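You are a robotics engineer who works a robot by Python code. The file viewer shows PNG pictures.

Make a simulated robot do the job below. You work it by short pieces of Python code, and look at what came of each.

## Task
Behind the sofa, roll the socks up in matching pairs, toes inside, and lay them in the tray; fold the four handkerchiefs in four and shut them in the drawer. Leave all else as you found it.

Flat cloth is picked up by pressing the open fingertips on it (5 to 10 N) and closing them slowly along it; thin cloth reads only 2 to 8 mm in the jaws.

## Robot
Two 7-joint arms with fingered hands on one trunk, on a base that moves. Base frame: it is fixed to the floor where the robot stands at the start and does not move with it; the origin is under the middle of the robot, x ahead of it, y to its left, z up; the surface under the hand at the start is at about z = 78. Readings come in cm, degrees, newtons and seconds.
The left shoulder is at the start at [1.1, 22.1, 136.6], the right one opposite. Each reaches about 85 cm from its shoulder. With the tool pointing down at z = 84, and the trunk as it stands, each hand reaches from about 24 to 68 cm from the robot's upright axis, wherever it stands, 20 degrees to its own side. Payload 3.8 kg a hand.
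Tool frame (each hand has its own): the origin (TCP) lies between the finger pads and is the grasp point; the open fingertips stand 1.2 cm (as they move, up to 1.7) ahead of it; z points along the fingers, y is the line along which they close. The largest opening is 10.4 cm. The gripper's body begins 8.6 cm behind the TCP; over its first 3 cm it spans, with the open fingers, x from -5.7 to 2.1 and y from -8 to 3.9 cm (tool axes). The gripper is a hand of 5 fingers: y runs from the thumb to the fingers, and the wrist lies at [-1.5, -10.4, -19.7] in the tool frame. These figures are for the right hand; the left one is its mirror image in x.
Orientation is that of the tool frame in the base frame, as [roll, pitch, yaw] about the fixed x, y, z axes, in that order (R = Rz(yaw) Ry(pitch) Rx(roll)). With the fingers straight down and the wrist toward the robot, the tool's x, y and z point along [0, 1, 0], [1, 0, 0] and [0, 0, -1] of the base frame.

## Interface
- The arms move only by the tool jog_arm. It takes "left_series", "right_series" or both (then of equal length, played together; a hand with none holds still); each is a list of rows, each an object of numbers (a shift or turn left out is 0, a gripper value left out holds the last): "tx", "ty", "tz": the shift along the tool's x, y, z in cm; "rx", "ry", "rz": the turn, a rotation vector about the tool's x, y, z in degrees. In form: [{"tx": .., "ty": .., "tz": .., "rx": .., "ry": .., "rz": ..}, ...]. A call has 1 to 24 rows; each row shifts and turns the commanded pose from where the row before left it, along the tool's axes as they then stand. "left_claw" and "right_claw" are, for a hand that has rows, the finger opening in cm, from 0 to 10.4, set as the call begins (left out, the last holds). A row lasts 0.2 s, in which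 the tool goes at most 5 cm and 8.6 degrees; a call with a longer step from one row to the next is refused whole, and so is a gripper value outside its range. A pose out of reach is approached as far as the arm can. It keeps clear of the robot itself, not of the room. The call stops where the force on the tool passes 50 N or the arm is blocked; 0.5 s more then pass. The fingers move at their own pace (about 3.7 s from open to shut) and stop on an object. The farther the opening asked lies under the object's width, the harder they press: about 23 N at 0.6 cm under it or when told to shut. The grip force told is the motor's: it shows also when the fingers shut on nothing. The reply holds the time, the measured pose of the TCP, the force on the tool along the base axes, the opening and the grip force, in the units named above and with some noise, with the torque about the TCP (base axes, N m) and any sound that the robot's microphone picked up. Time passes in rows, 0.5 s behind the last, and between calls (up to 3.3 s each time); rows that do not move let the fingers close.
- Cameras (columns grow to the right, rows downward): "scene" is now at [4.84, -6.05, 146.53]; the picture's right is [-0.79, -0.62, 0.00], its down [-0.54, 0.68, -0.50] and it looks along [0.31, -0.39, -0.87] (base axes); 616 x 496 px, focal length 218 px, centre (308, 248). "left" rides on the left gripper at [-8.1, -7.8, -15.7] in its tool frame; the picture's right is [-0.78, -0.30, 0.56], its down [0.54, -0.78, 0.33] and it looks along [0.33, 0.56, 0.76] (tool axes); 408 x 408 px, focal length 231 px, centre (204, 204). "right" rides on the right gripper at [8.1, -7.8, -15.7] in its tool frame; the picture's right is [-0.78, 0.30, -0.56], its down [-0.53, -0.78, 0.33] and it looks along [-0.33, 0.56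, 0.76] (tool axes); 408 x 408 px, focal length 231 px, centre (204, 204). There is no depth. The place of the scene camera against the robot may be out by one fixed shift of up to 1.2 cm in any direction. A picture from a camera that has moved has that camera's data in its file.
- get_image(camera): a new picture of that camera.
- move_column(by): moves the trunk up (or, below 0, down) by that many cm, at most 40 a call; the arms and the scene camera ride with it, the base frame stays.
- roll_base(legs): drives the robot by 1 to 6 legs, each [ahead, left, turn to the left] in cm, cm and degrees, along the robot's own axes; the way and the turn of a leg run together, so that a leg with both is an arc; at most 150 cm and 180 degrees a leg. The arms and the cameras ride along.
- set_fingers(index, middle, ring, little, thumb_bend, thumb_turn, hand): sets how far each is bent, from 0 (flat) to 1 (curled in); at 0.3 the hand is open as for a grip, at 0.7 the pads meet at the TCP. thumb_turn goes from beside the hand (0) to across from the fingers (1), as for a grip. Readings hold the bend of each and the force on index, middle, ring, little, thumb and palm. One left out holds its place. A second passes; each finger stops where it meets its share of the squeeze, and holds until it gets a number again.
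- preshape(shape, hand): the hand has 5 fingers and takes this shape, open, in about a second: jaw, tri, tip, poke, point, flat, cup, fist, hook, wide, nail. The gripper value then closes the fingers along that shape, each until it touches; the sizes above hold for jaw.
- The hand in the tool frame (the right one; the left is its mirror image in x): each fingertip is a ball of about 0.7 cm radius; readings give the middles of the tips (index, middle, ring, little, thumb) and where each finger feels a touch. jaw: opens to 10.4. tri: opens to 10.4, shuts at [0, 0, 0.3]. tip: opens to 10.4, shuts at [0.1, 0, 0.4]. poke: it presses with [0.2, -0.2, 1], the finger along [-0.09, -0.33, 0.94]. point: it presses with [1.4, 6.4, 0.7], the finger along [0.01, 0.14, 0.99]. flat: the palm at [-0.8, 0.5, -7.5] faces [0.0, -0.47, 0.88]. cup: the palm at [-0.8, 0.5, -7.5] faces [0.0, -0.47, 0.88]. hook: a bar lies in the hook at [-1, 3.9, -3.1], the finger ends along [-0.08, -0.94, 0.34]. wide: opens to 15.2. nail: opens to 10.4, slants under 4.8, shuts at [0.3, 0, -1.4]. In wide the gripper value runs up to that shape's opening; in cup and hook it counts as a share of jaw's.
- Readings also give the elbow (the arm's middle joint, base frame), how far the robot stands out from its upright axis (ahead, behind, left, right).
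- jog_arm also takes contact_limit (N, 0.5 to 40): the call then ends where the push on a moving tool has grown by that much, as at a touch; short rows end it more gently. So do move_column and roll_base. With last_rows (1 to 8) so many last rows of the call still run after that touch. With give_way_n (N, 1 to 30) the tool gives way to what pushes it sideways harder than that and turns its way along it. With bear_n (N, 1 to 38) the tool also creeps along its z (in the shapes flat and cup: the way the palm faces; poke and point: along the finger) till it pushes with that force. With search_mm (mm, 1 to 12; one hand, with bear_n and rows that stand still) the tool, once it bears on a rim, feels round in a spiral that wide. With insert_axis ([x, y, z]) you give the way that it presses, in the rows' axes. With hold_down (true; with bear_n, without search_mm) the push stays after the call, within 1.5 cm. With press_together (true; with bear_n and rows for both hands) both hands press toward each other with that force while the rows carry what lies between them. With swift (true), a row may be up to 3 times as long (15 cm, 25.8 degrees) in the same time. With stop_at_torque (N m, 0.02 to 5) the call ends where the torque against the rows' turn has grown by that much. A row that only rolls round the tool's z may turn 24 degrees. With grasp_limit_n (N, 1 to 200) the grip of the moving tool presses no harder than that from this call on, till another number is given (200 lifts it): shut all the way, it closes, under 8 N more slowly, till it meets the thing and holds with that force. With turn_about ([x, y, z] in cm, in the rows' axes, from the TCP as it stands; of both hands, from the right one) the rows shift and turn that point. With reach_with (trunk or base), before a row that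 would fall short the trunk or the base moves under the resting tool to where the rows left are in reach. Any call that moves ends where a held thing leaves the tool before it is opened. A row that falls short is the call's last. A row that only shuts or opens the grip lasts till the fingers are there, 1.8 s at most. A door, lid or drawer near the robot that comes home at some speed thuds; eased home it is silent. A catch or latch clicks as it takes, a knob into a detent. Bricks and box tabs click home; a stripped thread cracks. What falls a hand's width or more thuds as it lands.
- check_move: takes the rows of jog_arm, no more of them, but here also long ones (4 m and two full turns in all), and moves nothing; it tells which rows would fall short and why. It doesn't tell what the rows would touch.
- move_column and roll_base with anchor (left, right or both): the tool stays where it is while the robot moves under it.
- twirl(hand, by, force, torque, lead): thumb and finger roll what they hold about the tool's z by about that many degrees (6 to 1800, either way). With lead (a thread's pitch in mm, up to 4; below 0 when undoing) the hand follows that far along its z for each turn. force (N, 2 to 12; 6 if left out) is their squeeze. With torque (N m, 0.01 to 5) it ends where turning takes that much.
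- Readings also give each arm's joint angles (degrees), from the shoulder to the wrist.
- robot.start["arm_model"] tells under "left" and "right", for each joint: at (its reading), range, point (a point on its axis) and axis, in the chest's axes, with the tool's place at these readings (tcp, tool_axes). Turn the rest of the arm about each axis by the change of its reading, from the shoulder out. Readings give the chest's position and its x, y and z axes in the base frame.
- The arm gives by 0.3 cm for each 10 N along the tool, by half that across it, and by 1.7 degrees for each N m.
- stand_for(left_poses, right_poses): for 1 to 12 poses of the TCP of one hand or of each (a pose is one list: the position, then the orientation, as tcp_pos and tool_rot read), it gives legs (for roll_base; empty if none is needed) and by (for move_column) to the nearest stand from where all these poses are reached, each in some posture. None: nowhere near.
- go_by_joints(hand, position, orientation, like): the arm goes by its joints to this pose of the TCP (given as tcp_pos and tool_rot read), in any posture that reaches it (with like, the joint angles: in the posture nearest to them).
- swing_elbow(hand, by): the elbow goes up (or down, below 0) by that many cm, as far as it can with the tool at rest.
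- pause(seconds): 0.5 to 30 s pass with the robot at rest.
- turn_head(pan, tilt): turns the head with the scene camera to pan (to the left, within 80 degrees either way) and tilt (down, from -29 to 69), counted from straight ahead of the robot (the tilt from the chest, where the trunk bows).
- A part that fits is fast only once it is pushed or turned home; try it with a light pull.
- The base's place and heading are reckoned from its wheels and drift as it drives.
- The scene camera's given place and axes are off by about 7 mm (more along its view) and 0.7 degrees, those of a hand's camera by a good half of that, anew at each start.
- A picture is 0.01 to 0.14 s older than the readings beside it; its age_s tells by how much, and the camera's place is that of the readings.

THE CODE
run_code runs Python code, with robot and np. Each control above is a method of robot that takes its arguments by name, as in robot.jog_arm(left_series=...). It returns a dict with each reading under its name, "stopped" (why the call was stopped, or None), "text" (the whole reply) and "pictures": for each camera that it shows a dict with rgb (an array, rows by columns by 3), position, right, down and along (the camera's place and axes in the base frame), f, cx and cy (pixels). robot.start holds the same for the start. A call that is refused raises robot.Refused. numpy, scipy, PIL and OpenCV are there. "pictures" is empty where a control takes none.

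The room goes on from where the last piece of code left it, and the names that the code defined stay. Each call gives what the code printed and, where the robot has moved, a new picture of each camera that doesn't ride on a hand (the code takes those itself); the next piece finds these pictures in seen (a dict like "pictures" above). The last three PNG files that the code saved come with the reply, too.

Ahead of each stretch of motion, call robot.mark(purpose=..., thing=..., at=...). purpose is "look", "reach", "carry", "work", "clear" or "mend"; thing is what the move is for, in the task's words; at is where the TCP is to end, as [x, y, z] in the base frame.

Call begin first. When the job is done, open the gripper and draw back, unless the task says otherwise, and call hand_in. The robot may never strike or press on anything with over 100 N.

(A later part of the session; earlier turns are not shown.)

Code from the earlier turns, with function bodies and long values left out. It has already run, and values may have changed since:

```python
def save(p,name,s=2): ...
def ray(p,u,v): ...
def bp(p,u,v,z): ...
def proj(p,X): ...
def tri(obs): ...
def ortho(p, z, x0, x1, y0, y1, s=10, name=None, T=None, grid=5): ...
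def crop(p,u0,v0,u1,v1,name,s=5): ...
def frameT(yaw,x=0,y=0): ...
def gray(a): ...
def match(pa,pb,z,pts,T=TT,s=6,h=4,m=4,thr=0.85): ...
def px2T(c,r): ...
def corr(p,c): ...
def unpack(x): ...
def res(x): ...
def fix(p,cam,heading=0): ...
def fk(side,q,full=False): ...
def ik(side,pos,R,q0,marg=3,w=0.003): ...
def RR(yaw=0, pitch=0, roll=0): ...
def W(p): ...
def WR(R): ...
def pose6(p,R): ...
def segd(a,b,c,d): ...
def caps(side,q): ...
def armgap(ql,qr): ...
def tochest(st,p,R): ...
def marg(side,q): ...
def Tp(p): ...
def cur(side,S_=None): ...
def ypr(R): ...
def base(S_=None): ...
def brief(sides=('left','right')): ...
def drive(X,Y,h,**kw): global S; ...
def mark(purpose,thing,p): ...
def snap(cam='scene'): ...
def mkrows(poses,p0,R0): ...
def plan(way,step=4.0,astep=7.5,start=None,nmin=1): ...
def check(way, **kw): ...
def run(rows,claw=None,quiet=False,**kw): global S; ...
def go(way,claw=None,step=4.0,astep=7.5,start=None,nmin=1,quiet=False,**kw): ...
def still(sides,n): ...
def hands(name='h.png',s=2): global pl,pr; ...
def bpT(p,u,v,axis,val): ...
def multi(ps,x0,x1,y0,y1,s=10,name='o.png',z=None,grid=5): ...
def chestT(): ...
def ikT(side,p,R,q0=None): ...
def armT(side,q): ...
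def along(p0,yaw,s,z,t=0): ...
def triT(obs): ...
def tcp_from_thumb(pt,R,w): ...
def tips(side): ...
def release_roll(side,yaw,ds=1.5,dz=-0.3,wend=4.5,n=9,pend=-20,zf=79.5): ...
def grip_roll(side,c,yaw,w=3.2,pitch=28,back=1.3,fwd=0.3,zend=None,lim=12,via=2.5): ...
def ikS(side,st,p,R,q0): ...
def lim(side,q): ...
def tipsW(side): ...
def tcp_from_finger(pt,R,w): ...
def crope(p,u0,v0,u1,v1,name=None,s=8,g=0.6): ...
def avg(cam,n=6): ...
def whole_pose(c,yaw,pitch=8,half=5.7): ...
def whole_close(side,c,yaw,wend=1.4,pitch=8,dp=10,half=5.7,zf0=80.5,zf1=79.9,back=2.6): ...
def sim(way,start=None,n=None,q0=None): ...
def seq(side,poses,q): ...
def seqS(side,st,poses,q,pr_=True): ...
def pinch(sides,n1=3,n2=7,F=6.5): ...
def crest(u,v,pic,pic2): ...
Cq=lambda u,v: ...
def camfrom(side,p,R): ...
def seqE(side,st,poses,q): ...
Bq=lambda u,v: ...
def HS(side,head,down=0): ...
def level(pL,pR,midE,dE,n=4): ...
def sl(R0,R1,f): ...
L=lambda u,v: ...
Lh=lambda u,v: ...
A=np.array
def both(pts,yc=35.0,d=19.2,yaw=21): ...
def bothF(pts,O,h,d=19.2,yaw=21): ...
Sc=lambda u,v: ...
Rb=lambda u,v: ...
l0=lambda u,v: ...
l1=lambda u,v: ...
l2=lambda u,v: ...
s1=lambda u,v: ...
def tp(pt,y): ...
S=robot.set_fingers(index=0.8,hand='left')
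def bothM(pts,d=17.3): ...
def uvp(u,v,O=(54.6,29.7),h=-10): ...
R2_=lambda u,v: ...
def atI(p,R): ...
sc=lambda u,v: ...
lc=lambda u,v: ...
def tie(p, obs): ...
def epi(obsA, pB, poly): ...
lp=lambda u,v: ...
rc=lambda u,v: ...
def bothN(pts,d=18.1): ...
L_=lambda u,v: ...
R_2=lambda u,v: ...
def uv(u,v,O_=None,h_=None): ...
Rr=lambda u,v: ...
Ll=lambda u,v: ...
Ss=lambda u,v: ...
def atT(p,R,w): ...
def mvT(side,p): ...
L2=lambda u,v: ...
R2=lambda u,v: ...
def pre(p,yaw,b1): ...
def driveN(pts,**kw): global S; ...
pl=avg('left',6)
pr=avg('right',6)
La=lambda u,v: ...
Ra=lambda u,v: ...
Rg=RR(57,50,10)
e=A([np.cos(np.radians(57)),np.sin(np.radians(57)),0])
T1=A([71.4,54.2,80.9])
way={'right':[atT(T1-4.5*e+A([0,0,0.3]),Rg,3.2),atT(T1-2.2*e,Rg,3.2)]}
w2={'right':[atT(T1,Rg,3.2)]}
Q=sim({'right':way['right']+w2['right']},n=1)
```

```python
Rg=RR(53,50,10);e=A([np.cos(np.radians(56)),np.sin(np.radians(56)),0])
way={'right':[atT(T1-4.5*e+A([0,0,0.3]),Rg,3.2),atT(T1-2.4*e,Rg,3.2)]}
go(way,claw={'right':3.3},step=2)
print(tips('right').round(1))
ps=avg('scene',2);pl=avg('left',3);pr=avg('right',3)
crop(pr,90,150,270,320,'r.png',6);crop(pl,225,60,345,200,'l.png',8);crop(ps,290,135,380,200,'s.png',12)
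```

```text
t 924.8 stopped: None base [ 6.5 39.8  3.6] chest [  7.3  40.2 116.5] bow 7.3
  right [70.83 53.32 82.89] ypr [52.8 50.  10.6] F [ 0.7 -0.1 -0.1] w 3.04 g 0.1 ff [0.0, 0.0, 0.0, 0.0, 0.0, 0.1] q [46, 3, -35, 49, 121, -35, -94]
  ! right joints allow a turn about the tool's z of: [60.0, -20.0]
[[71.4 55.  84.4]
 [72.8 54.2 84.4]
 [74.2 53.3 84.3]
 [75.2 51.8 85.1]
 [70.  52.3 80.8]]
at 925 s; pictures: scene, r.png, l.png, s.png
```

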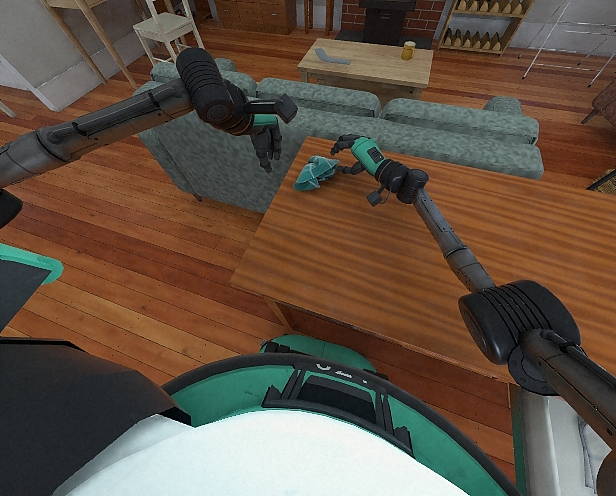

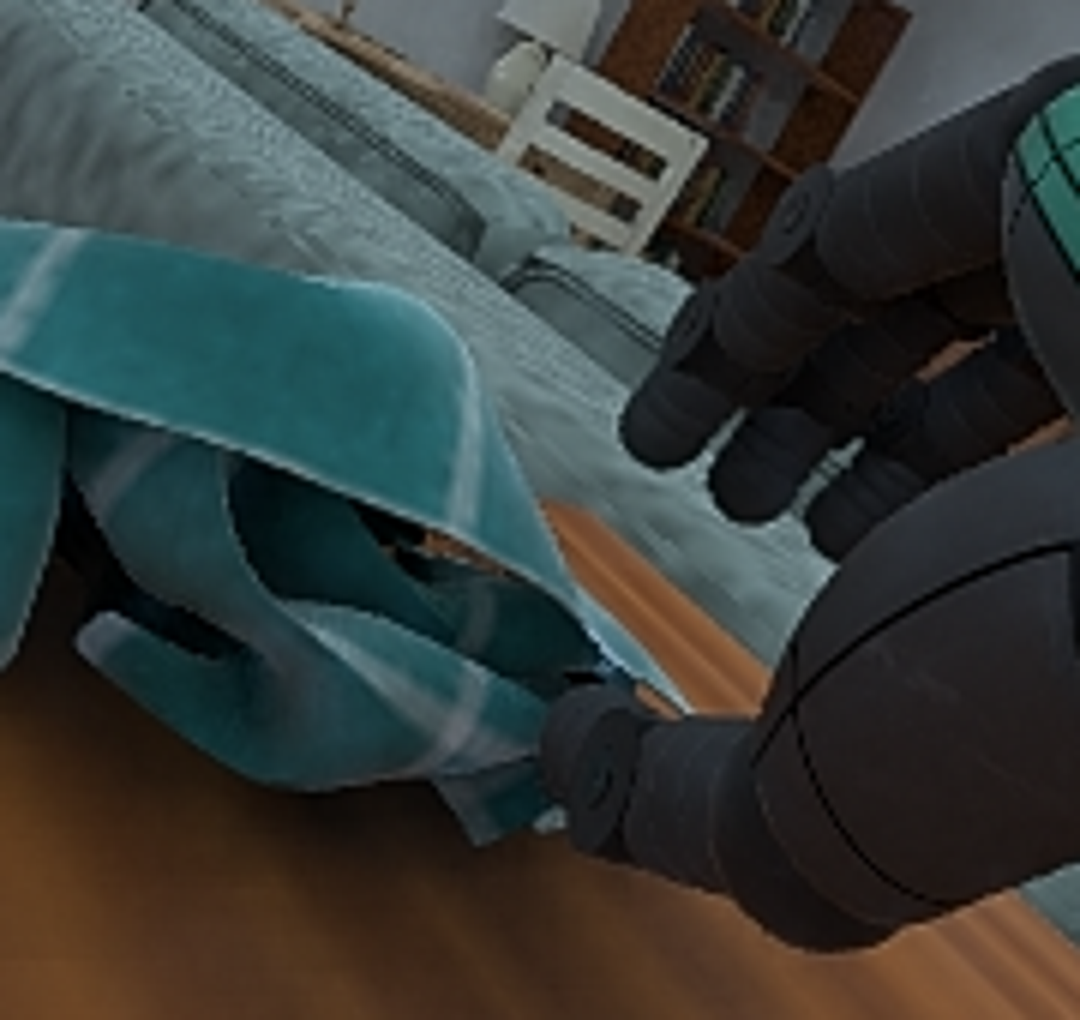

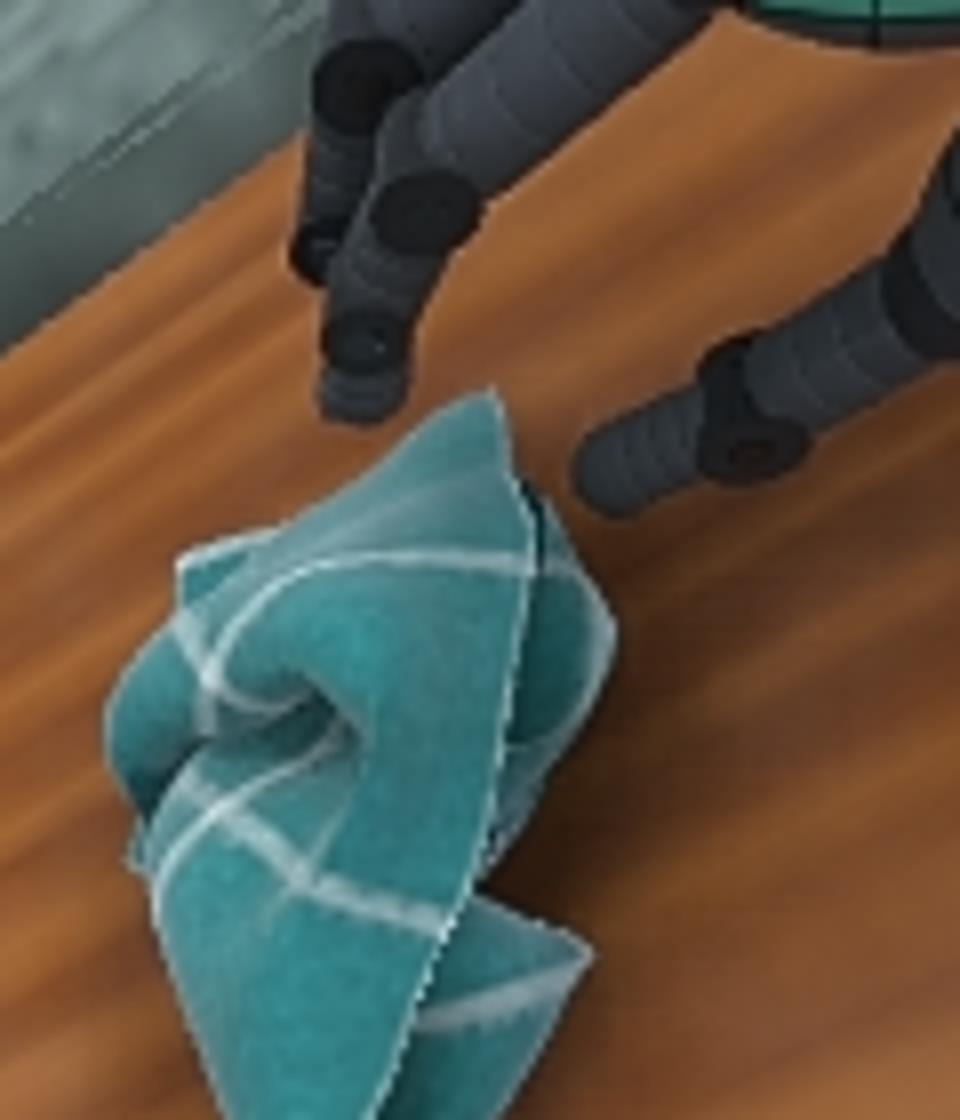

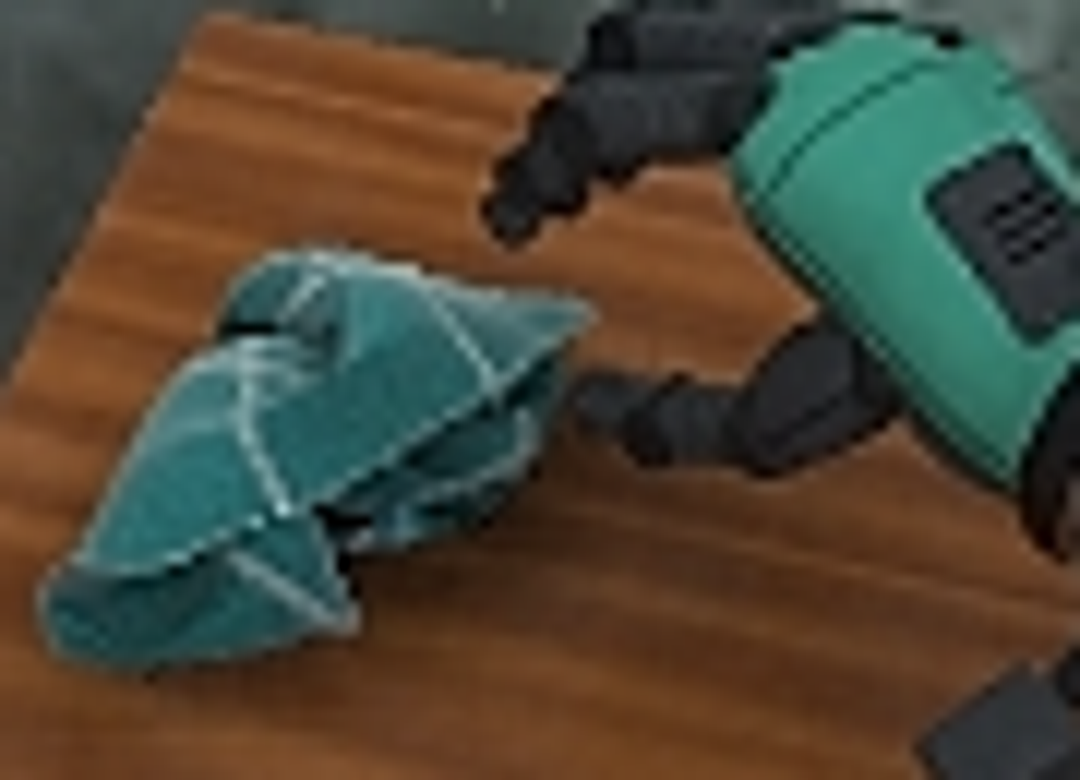

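```python
La=lambda u,v:(pl,225+u/8,60+v/8);Ra=lambda u,v:(pr,90+u/6,150+v/6)
plt_=tie(pl,[(tips('right')[4],La(620,470)[1:]),(tips('right')[0],La(364,385)[1:])])
La=lambda u,v:(plt_,225+u/8,60+v/8)
print(proj(pr,W(tips('right')[4])),Ra(590,740)[1:],proj(pr,W(tips('right')[0])),Ra(667,422)[1:])
for n,o in dict(thumb=[La(620,470),Ra(590,740)],C1=[La(490,388),Ra(705,728)],l1=[La(533,565),Ra(460,527)],kink=[La(515,478),Ra(585,628)],under=[La(612,632),Ra(455,738)],u2=[La(550,562),Ra(478,675)],top=[La(340,560),Ra(463,355)]).items(): print(n,*triT(o))
```

```text
shift [-0.17  0.23 -0.25] [-0.1  0.2  0.1 -0.1 -0.3  0.4 -0.4]
[188.96925806 277.83536438] (188.33333333333331, 273.3333333333333) [201.1377594 224.1171236] (201.16666666666669, 220.33333333333331)
thumb [69.75 52.36 81.21] 0.1
C1 [73.05 53.14 81.01] 0.3
l1 [67.84 54.33 82.79] 0.4
kink [70.2  53.74 82.  ] 0.5
under [68.25 53.47 80.25] 5.7
u2 [69.06 53.93 81.02] 0.1
top [68.65 56.69 84.31] 0.5
at 925 s; pictures: none, as the robot has not moved
```

```python
P,R=cur('right');e=A([np.cos(np.radians(60)),np.sin(np.radians(60)),0])
go({'right':[(P+0.6*e+A([0,0,-0.25]),R),(P+2.9*e+A([0,0,-0.2]),R)]},step=0.7)
print(tips('right').round(1))
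ps=avg('scene',2);pl=avg('left',3);pr=avg('right',3)
crop(pr,90,150,270,320,'r.png',6);crop(pl,225,60,345,200,'l.png',8);crop(ps,290,135,380,200,'s.png',12)
```

```text
t 926.3 stopped: None base [ 6.5 39.8  3.6] chest [  7.3  40.2 116.5] bow 7.3
  right [72.29 55.68 82.68] ypr [52.9 50.  10.5] F [ 0.4 -0.1  0.1] w 3.04 g 0.0 ff [0.1, 0.1, 0.1, 0.0, 0.1, 0.0] q [52, -3, -34, 35, 126, -37, -102]
  ! right joints allow a turn about the tool's z of: [50.0, -10.0]
[[72.9 57.4 84.2]
 [74.3 56.6 84.2]
 [75.6 55.6 84.1]
 [76.6 54.1 84.9]
 [71.5 54.7 80.6]]
at 926 s; pictures: scene, r.png, l.png, s.png
```

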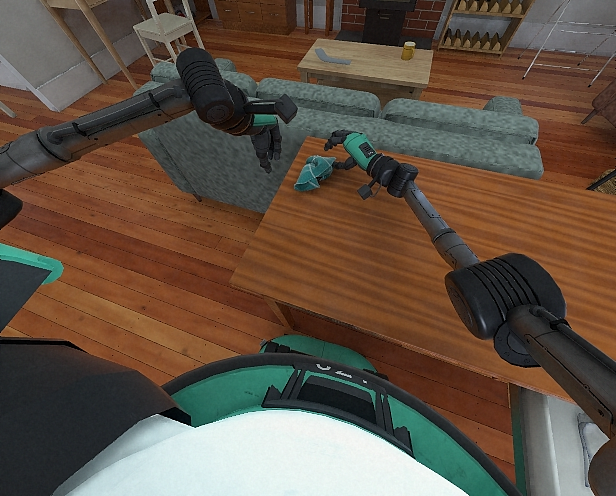

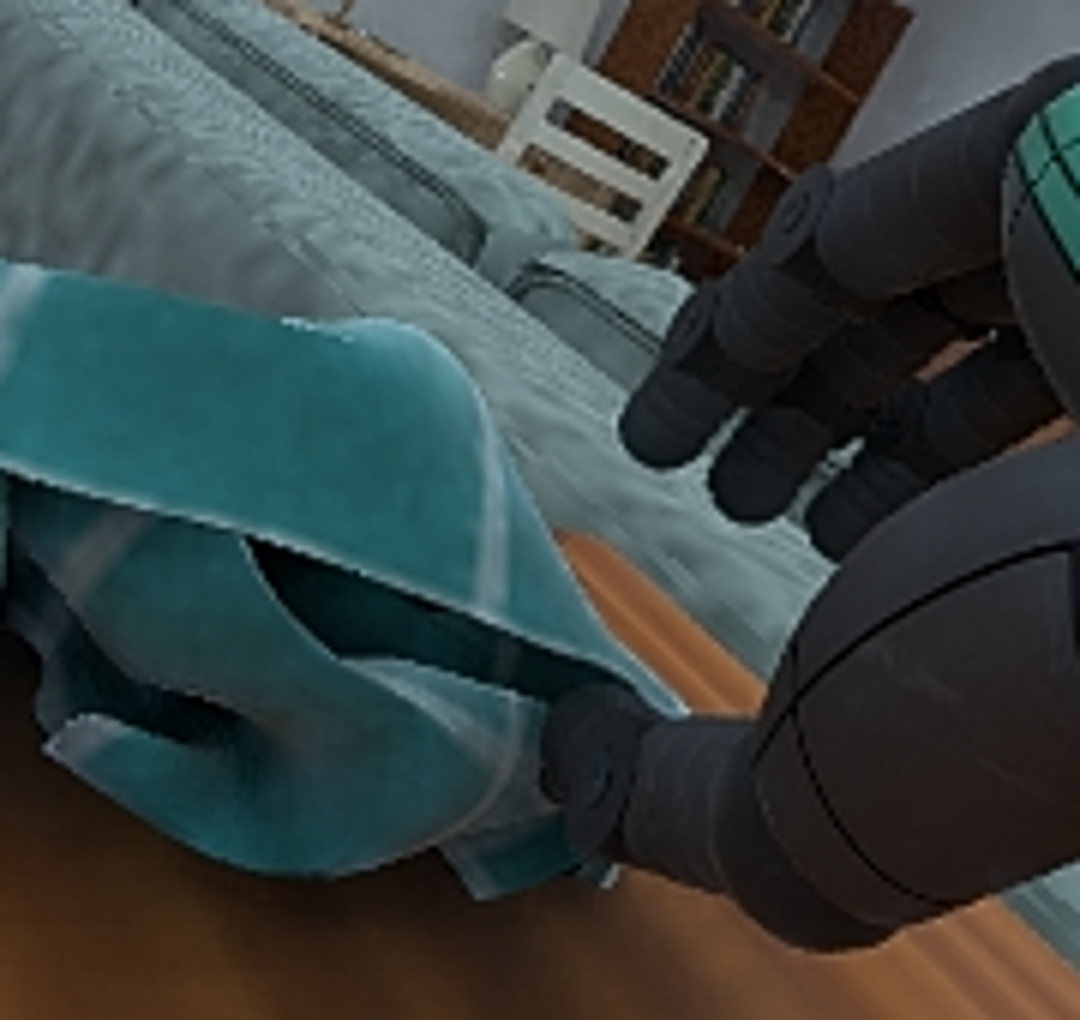

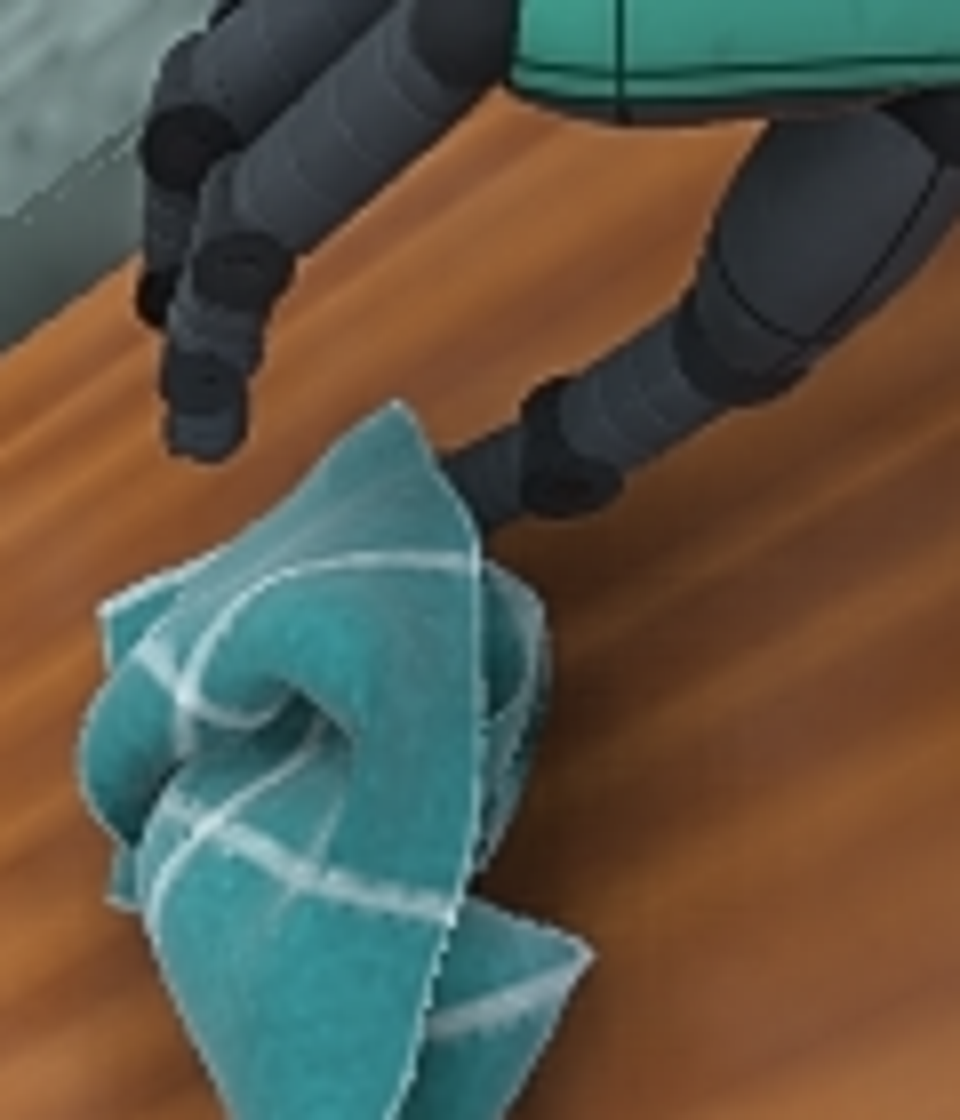

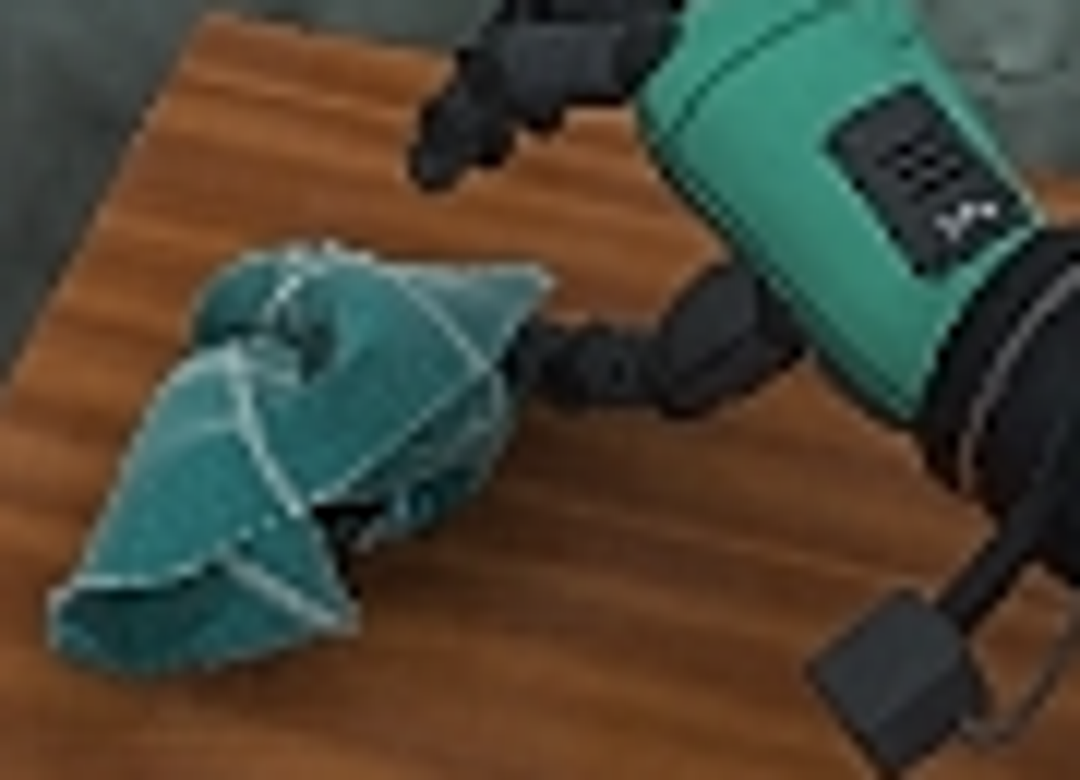

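```python
plt_=dict(pl);plt_['position']=np.array(pl['position'])+A([-0.17,0.23,-0.25])
La=lambda u,v:(plt_,225+u/8,60+v/8);Ra=lambda u,v:(pr,90+u/6,150+v/6)
for n,o in dict(l1=[La(475,565),Ra(488,610)],kink=[La(440,465),Ra(625,675)],top=[La(310,575),Ra(478,395)]).items(): print(n,*triT(o))
print('C1',[bpT(plt_,225+395/8,60+403/8,2,z).round(1) for z in (81,81.5,82)])
print('thumb',bpT(pr,188.3,273.3,1,54.7).round(2))
```

```text
l1 [68.69 54.99 82.44] 0.2
kink [71.11 54.62 82.08] 1.1
top [68.92 57.15 84.16] 0.2
C1 [array([74. , 54.5, 81. ]), array([73.5, 54.6, 81.5]), array([73. , 54.6, 82. ])]
thumb [71.14 54.7  81.05]
at 926 s; pictures: none, as the robot has not moved
```

```python
P,R=cur('right')
go({'right':[(P+A([0.1,0.2,0.45]),R),(P+A([0.35,1.6,0.8]),R)]},step=0.5)
print(tips('right').round(1))
ps=avg('scene',2);pl=avg('left',3);pr=avg('right',3)
crop(pr,90,150,270,320,'r.png',6);crop(pl,225,60,345,200,'l.png',8);crop(ps,290,135,380,200,'s.png',12)
```

```text
t 927.6 stopped: None base [ 6.5 39.8  3.6] chest [  7.3  40.2 116.5] bow 7.3
  right [72.65 57.39 83.49] ypr [52.9 50.  10.5] F [ 0.4 -0.4  0.1] w 3.04 g 0.0 ff [0.0, 0.0, 0.0, 0.0, 0.0, 0.1] q [56, -4, -41, 32, 135, -35, -105]
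  ! right joints allow a turn about the tool's z of: [50.0, 0.0]
[[73.2 59.1 85. ]
 [74.6 58.3 85. ]
 [76.  57.3 84.9]
 [77.  55.8 85.7]
 [71.8 56.4 81.4]]
at 928 s; pictures: scene, r.png, l.png, s.png
```

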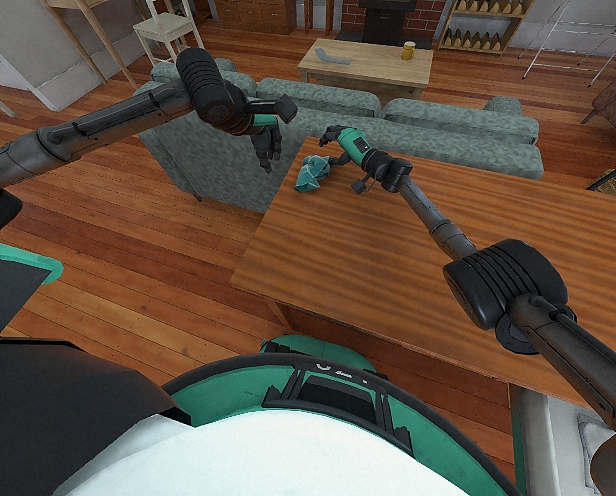

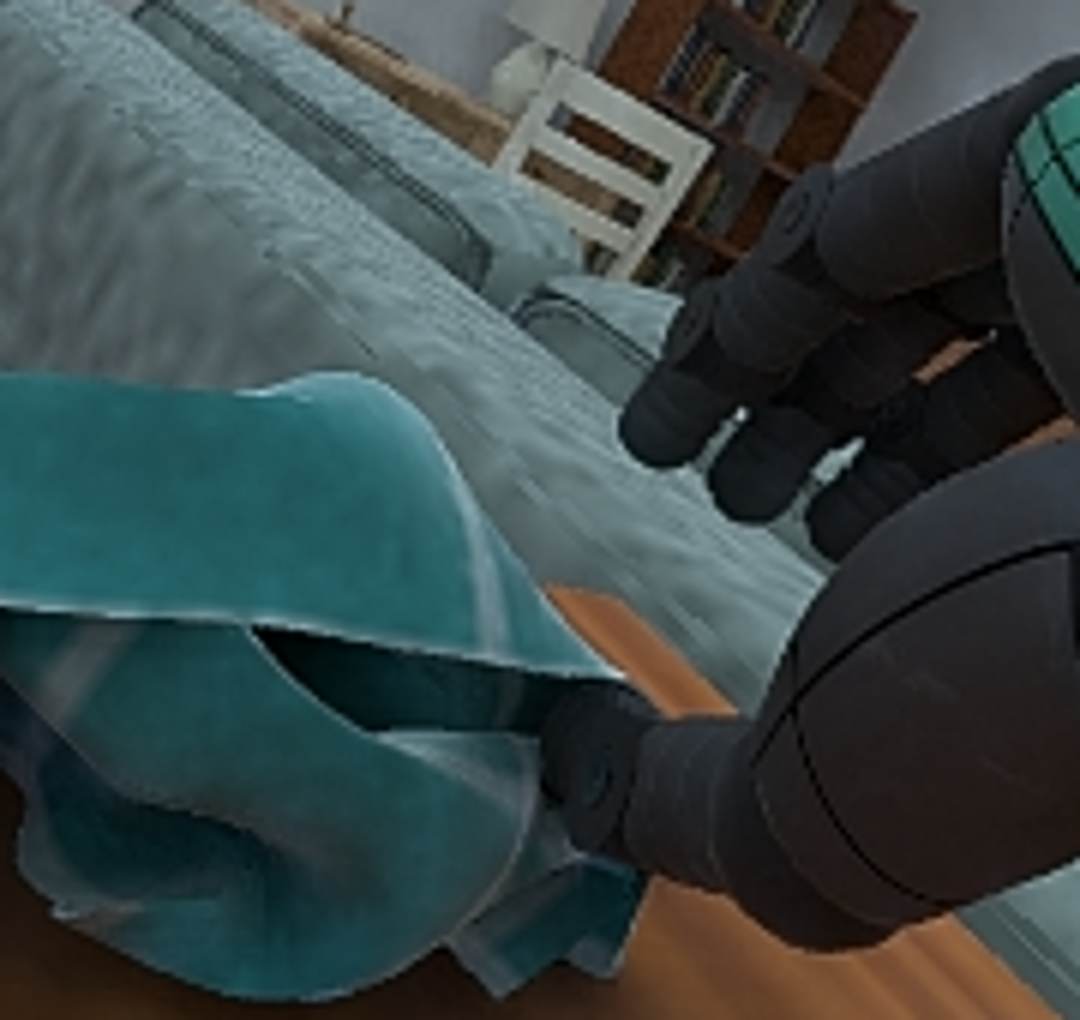

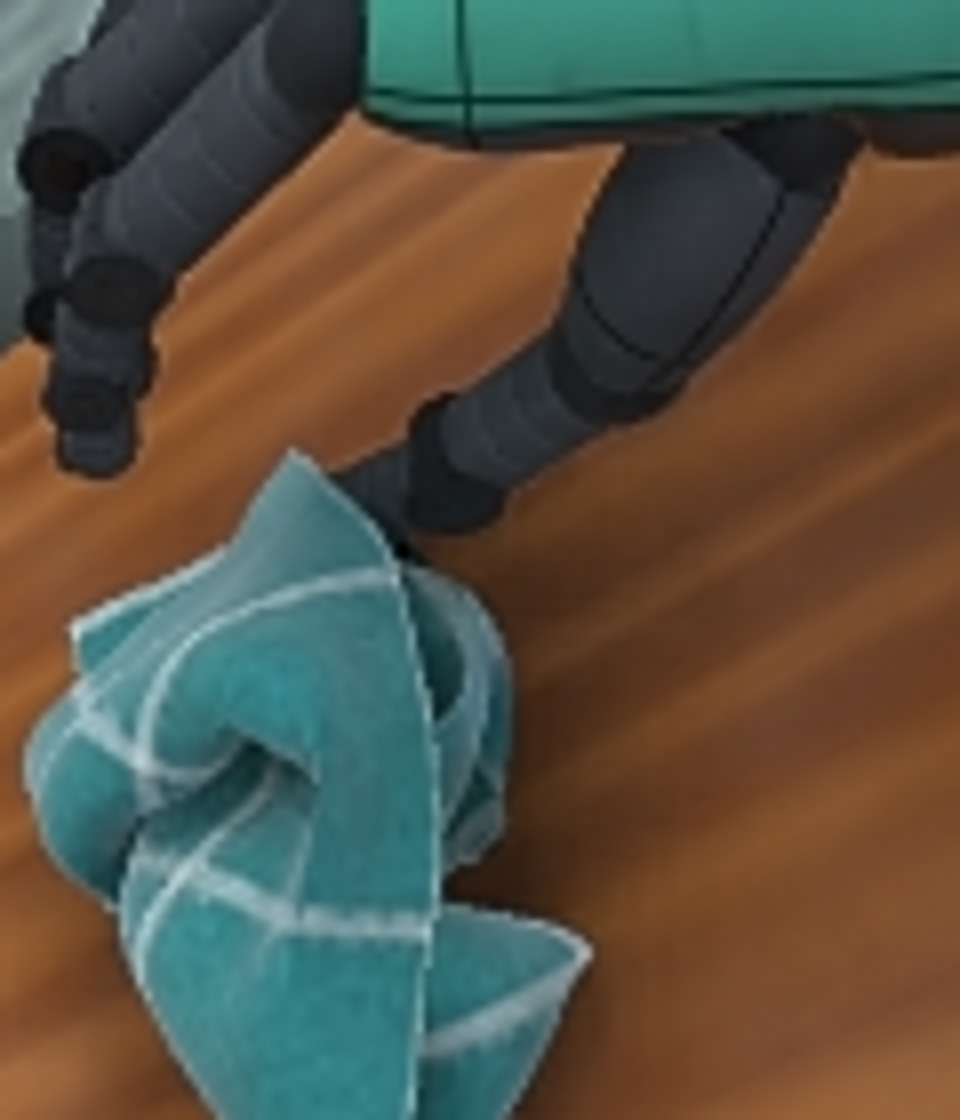

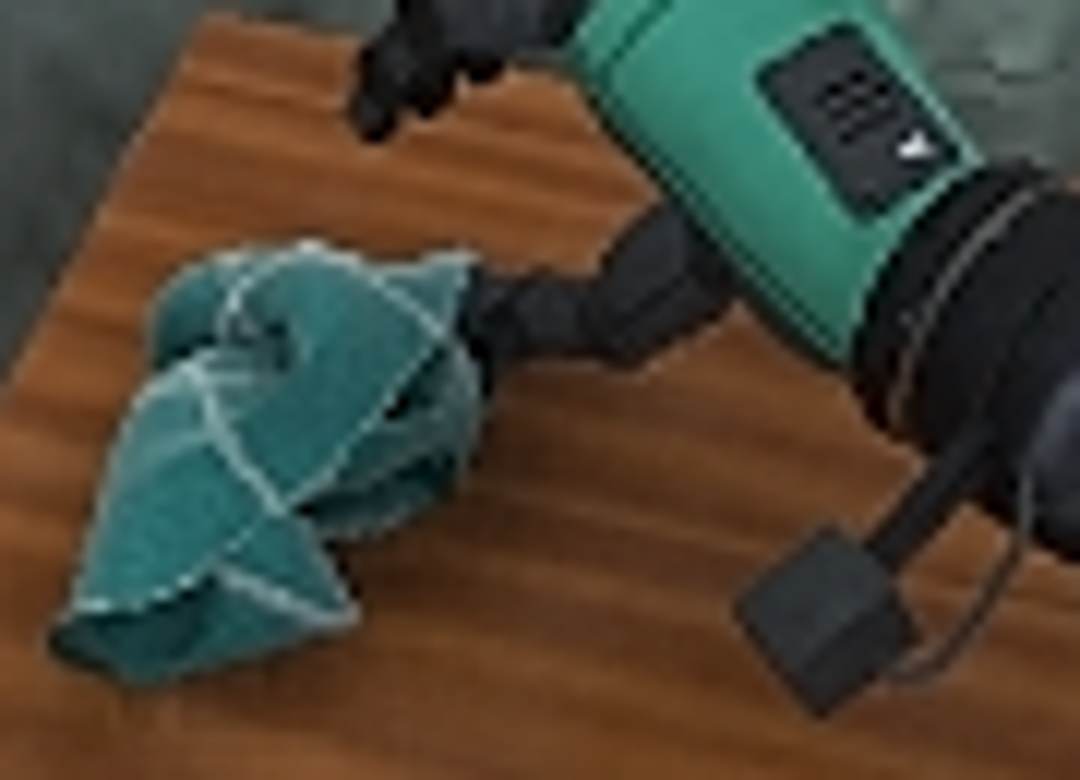

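```python
pl=avg('left',4);pr=avg('right',6)
plt_=dict(pl);plt_['position']=np.array(pl['position'])+A([-0.17,0.23,-0.25])
La=lambda u,v:(plt_,225+u/8,60+v/8);Ra=lambda u,v:(pr,90+u/6,150+v/6)
for n,o in dict(l1=[La(395,572),Ra(500,665)],C1=[La(293,452),Ra(625,680)],top=[La(240,612),Ra(455,460)],u2=[La(415,568),Ra(535,738)]).items(): print(n,*triT(o))
print('thumb',bpT(pr,188.3,273.3,1,56.4).round(2), 'cam',Tp(pr['position']).round(1))
q=dict(pr);q['rgb']=255*(np.clip(pr['rgb'],0,255)/255)**0.6
crop(q,140,220,230,325,'r.png',10)
```

```text
l1 [69.03 56.08 82.92] 0.7
C1 [72.27 56.61 82.74] 4.8
top [69.   58.33 84.25] 0.0
u2 [69.59 55.71 82.24] 1.1
thumb [71.5  56.4  81.83] cam [58.  46.3 88.6]
at 928 s; pictures: r.png
```

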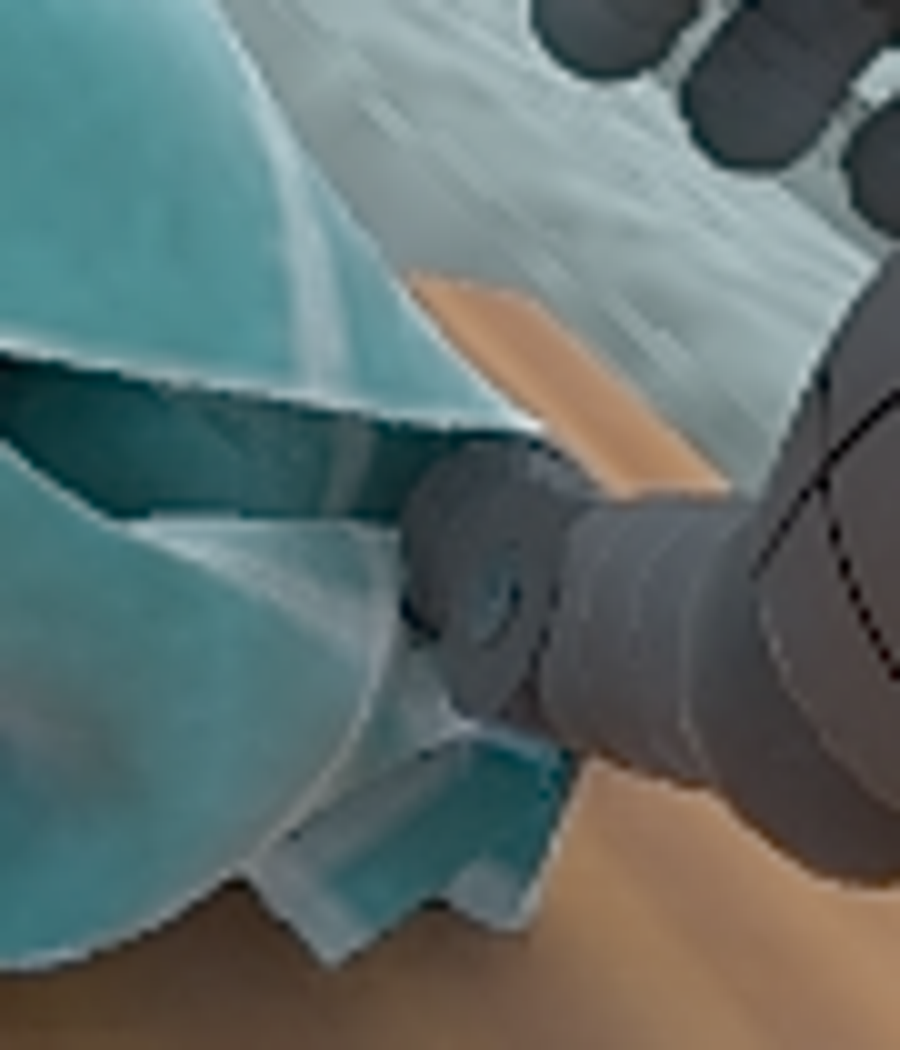

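```python
mark('work','teal handkerchief (take a corner)',cur('right')[0])
P,R=cur('right')
go({'right':[(P+A([-0.5,-0.2,-0.5]),R)]},claw={'right':0},nmin=6,grasp_limit_n=13)
print(S['right_fingertips'])
ps=avg('scene',2);pl=avg('left',3);pr=avg('right',3)
crop(pr,90,150,270,320,'r.png',6);crop(pl,205,60,345,200,'l.png',8);crop(ps,290,135,380,200,'s.png',12)
```

```text
t 929.2 stopped: None base [ 6.5 39.8  3.6] chest [  7.3  40.2 116.5] bow 7.3
  right [72.1  57.15 82.95] ypr [52.9 50.  10.5] F [ 0.5 -0.6 -0.1] w 0.0 g 11.9 ff [0.0, 0.1, 0.0, 0.0, 0.0, 0.0] q [55, -2, -45, 34, 140, -33, -106]
  ! right joints allow a turn about the tool's z of: [50.0, -10.0]
[[0.71, 0.21, 0.37], [-1.11, 0.14, 0.48], [-2.69, -0.04, 0.0], [-4.23, 0.44, -1.19], [-0.07, -0.91, 0.48]]
at 934 s; pictures: scene, r.png, l.png, s.png
```

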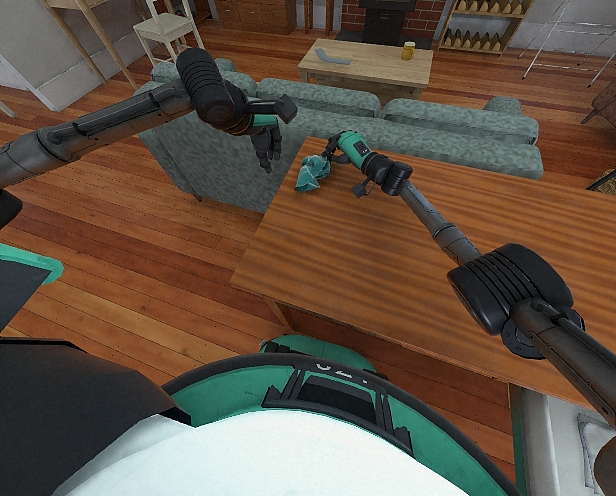

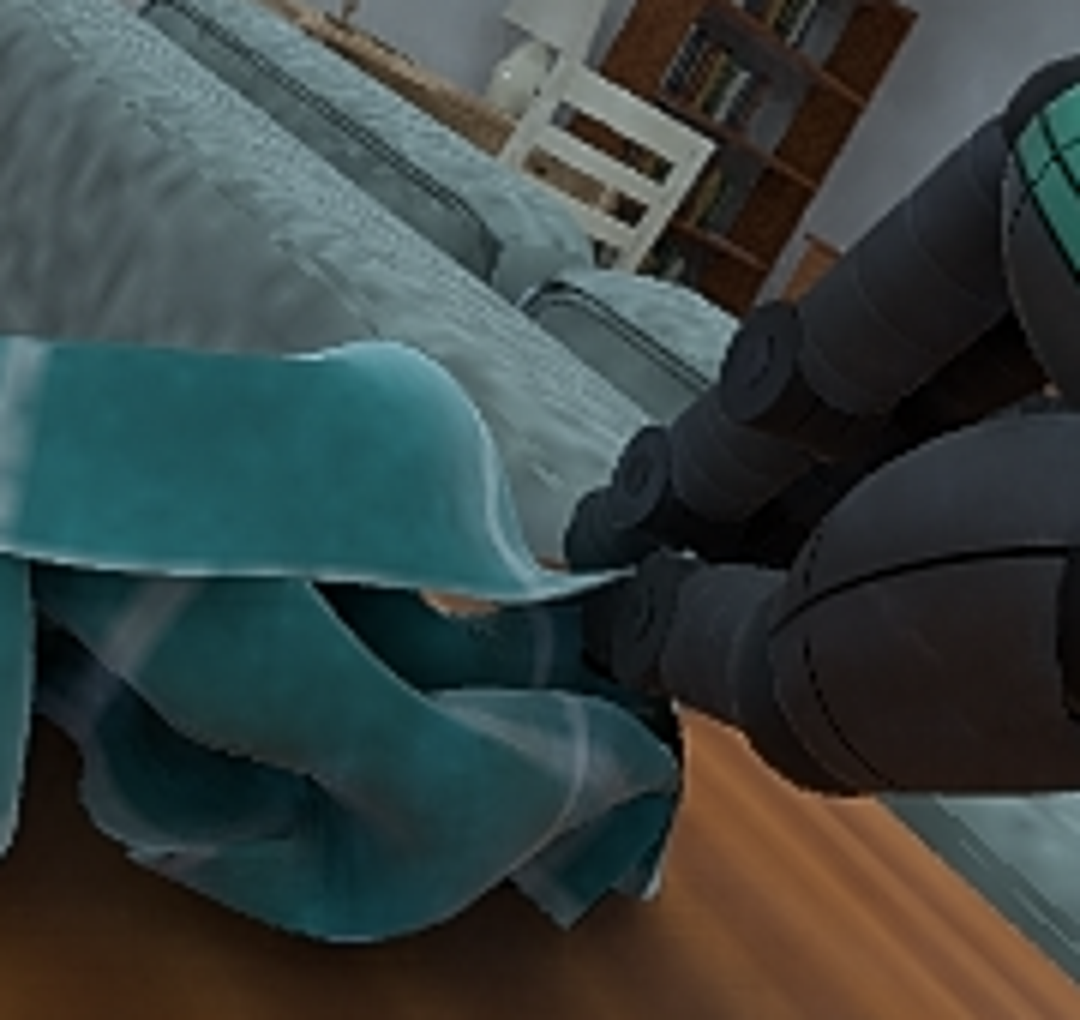

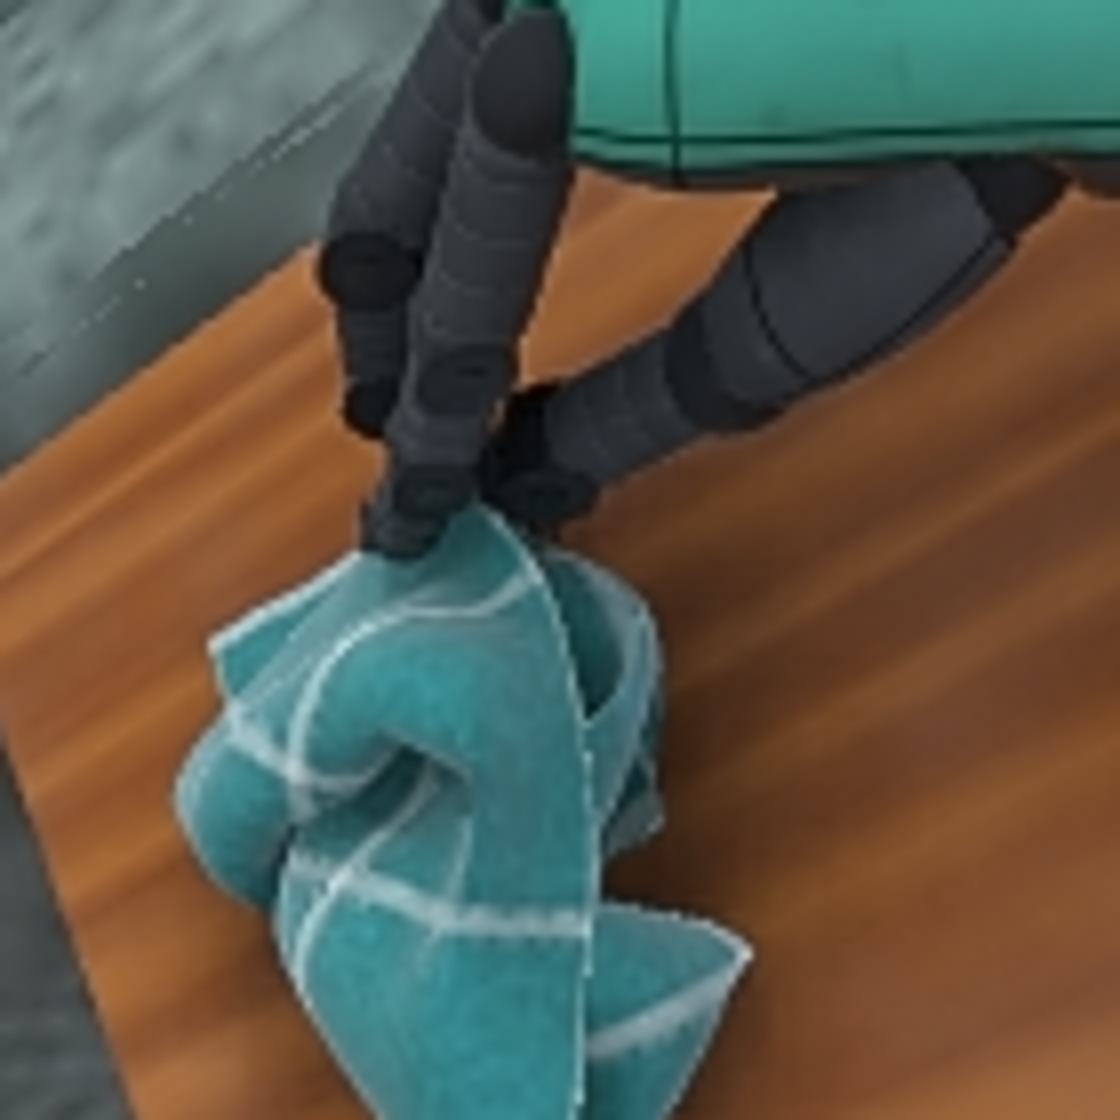

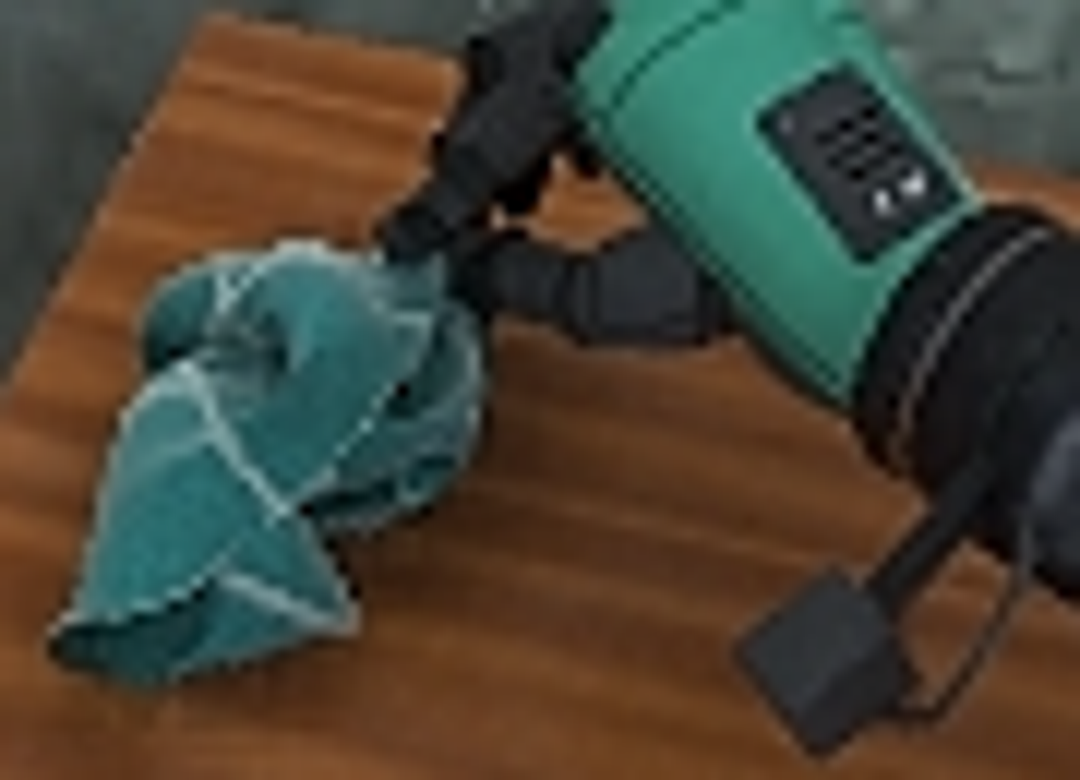

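```python
PL,RL=cur('left');PR,R_=cur('right')
way={'right':[(A([71,54.5,89]),RR(50,44,6)),(A([67,47,99]),RR(42,34,0)),(A([63,40,107]),RR(32,26,-6)),(A([61,36,111.5]),RR(25,22,-10))],
     'left':[(PL+(A([54,57,92])-PL)*f,sl(RL,RR(-55,30),f)) for f in (0.25,0.5,0.75,1)]}
Q=sim(way,n=2)
```

```text
0 r [72. 56. 86.] e0.0 26j5 [ 55   8 -55  52 138 -20 -93] l [56. 64. 92.] e0.0 22j4 [ 61  67 -59 122  48 -66  51] gap 13.0
 2 r [70. 53. 91.] e0.0 11j5 [ 76  25 -89  77 153   5 -75] l [55. 63. 92.] e0.0 20j4 [ 58  71 -59 124  51 -52  43] gap 11.6
 4 r [68. 49. 97.] e0.0 3j5 [ 115   27 -128   97  161   22  -47] l [55. 62. 92.] e0.0 20j4 [ 57  74 -60 124  55 -41  34] gap 12.8
 6 r [ 65.  44. 103.] e2.2 3j3 [ 138   28 -144  109  161   22  -33] l [55. 60. 92.] e0.0 21j4 [ 56  75 -62 123  64 -31  19] gap 16.4
 8 r [ 63.  39. 108.] e6.1 3j3 [ 144   41 -144  116  161   16  -39] l [54. 59. 92.] e0.0 24j4 [ 55  76 -62 120  84 -23  -8] gap 20.4
10 r [ 61.  36. 111.] e9.5 3j3 [ 148   51 -144  120  161   15  -45] l [54. 57. 92.] e0.0 29j4 [ 44  71 -52 115 116 -26 -50] gap 23.1
10 r [ 61.  36. 111.] e9.5 3j3 [ 148   51 -144  120  161   15  -45] l [54. 57. 92.] e0.0 29j4 [ 44  71 -52 115 116 -26 -50] gap 23.1
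at 934 s; pictures: none, as the robot has not moved
```

```python
way={'right':[(A([70.5,54,88]),RR(44,36,6)),(A([67,47,98]),RR(36,22,2)),(A([63,40,106]),RR(28,16,-3)),(A([61,36,111.5]),RR(24,15,-6))],
     'left':[(PL+(A([54,57,92])-PL)*f,sl(RL,RR(-55,30),f)) for f in (0.25,0.5,0.75,1)]}
Q=sim(way,n=2)
rows=plan(way,3.5,7)
print(robot.check_move(left_series=rows['left'],right_series=rows['right'])['text'][:600])
```

```text
0 r [72. 56. 85.] e0.0 25j5 [ 57  10 -62  54 139 -15 -88] l [56. 64. 92.] e0.0 22j4 [ 61  66 -59 122  48 -67  51] gap 12.8
 2 r [70. 53. 89.] e0.0 3j5 [  93   21 -112   78  161   14  -60] l [55. 63. 92.] e0.0 20j4 [ 59  71 -59 124  50 -53  43] gap 10.7
 4 r [68. 49. 95.] e0.9 3j5 [ 127   13 -144   93  161   17  -23] l [55. 62. 92.] e0.0 20j4 [ 57  74 -60 124  54 -42  34] gap 12.6
 6 r [ 65.  44. 101.] e3.9 3j3 [ 137   24 -144  100  161    6  -24] l [55. 60. 92.] e0.0 21j4 [ 56  75 -62 123  63 -31  20] gap 16.1
 8 r [ 63.  39. 107.] e0.0 23j3 [ 138   37 -124  113   65  -41   68] l [54. 59. 92.] e0.0 23j4 [ 55  76 -62 121  84 -23  -7] gap 19.5
10 r [ 61.  36. 112.] e0.0 24j3 [ 146   41 -123  116   74  -49   63] l [54. 57. 92.] e0.0 29j4 [ 44  71 -51 115 116 -26 -50] gap 23.2
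10 r [ 61.  36. 112.] e0.0 24j3 [ 146   41 -123  116   74  -49   63] l [54. 57. 92.] e0.0 29j4 [ 44  71 -51 115 116 -26 -50] gap 23.2
every row is in reach
left fingertips at the last pose, as now bent (base frame): [[70.0, 33.5, 92.7], [71.6, 33.9, 92.7], [73.2, 34.5, 93.1], [74.5, 35.4, 94.2], [69.6, 37.3, 90.6]]
right fingertips at the last pose, as now bent (base frame): [[69.7, 14.2, 111.1], [69.5, 12.4, 111.2], [69.6, 10.8, 111.8], [69.5, 9.4, 113.2], [69.0, 13.4, 111.0]]
at 936 s; pictures: scene
```

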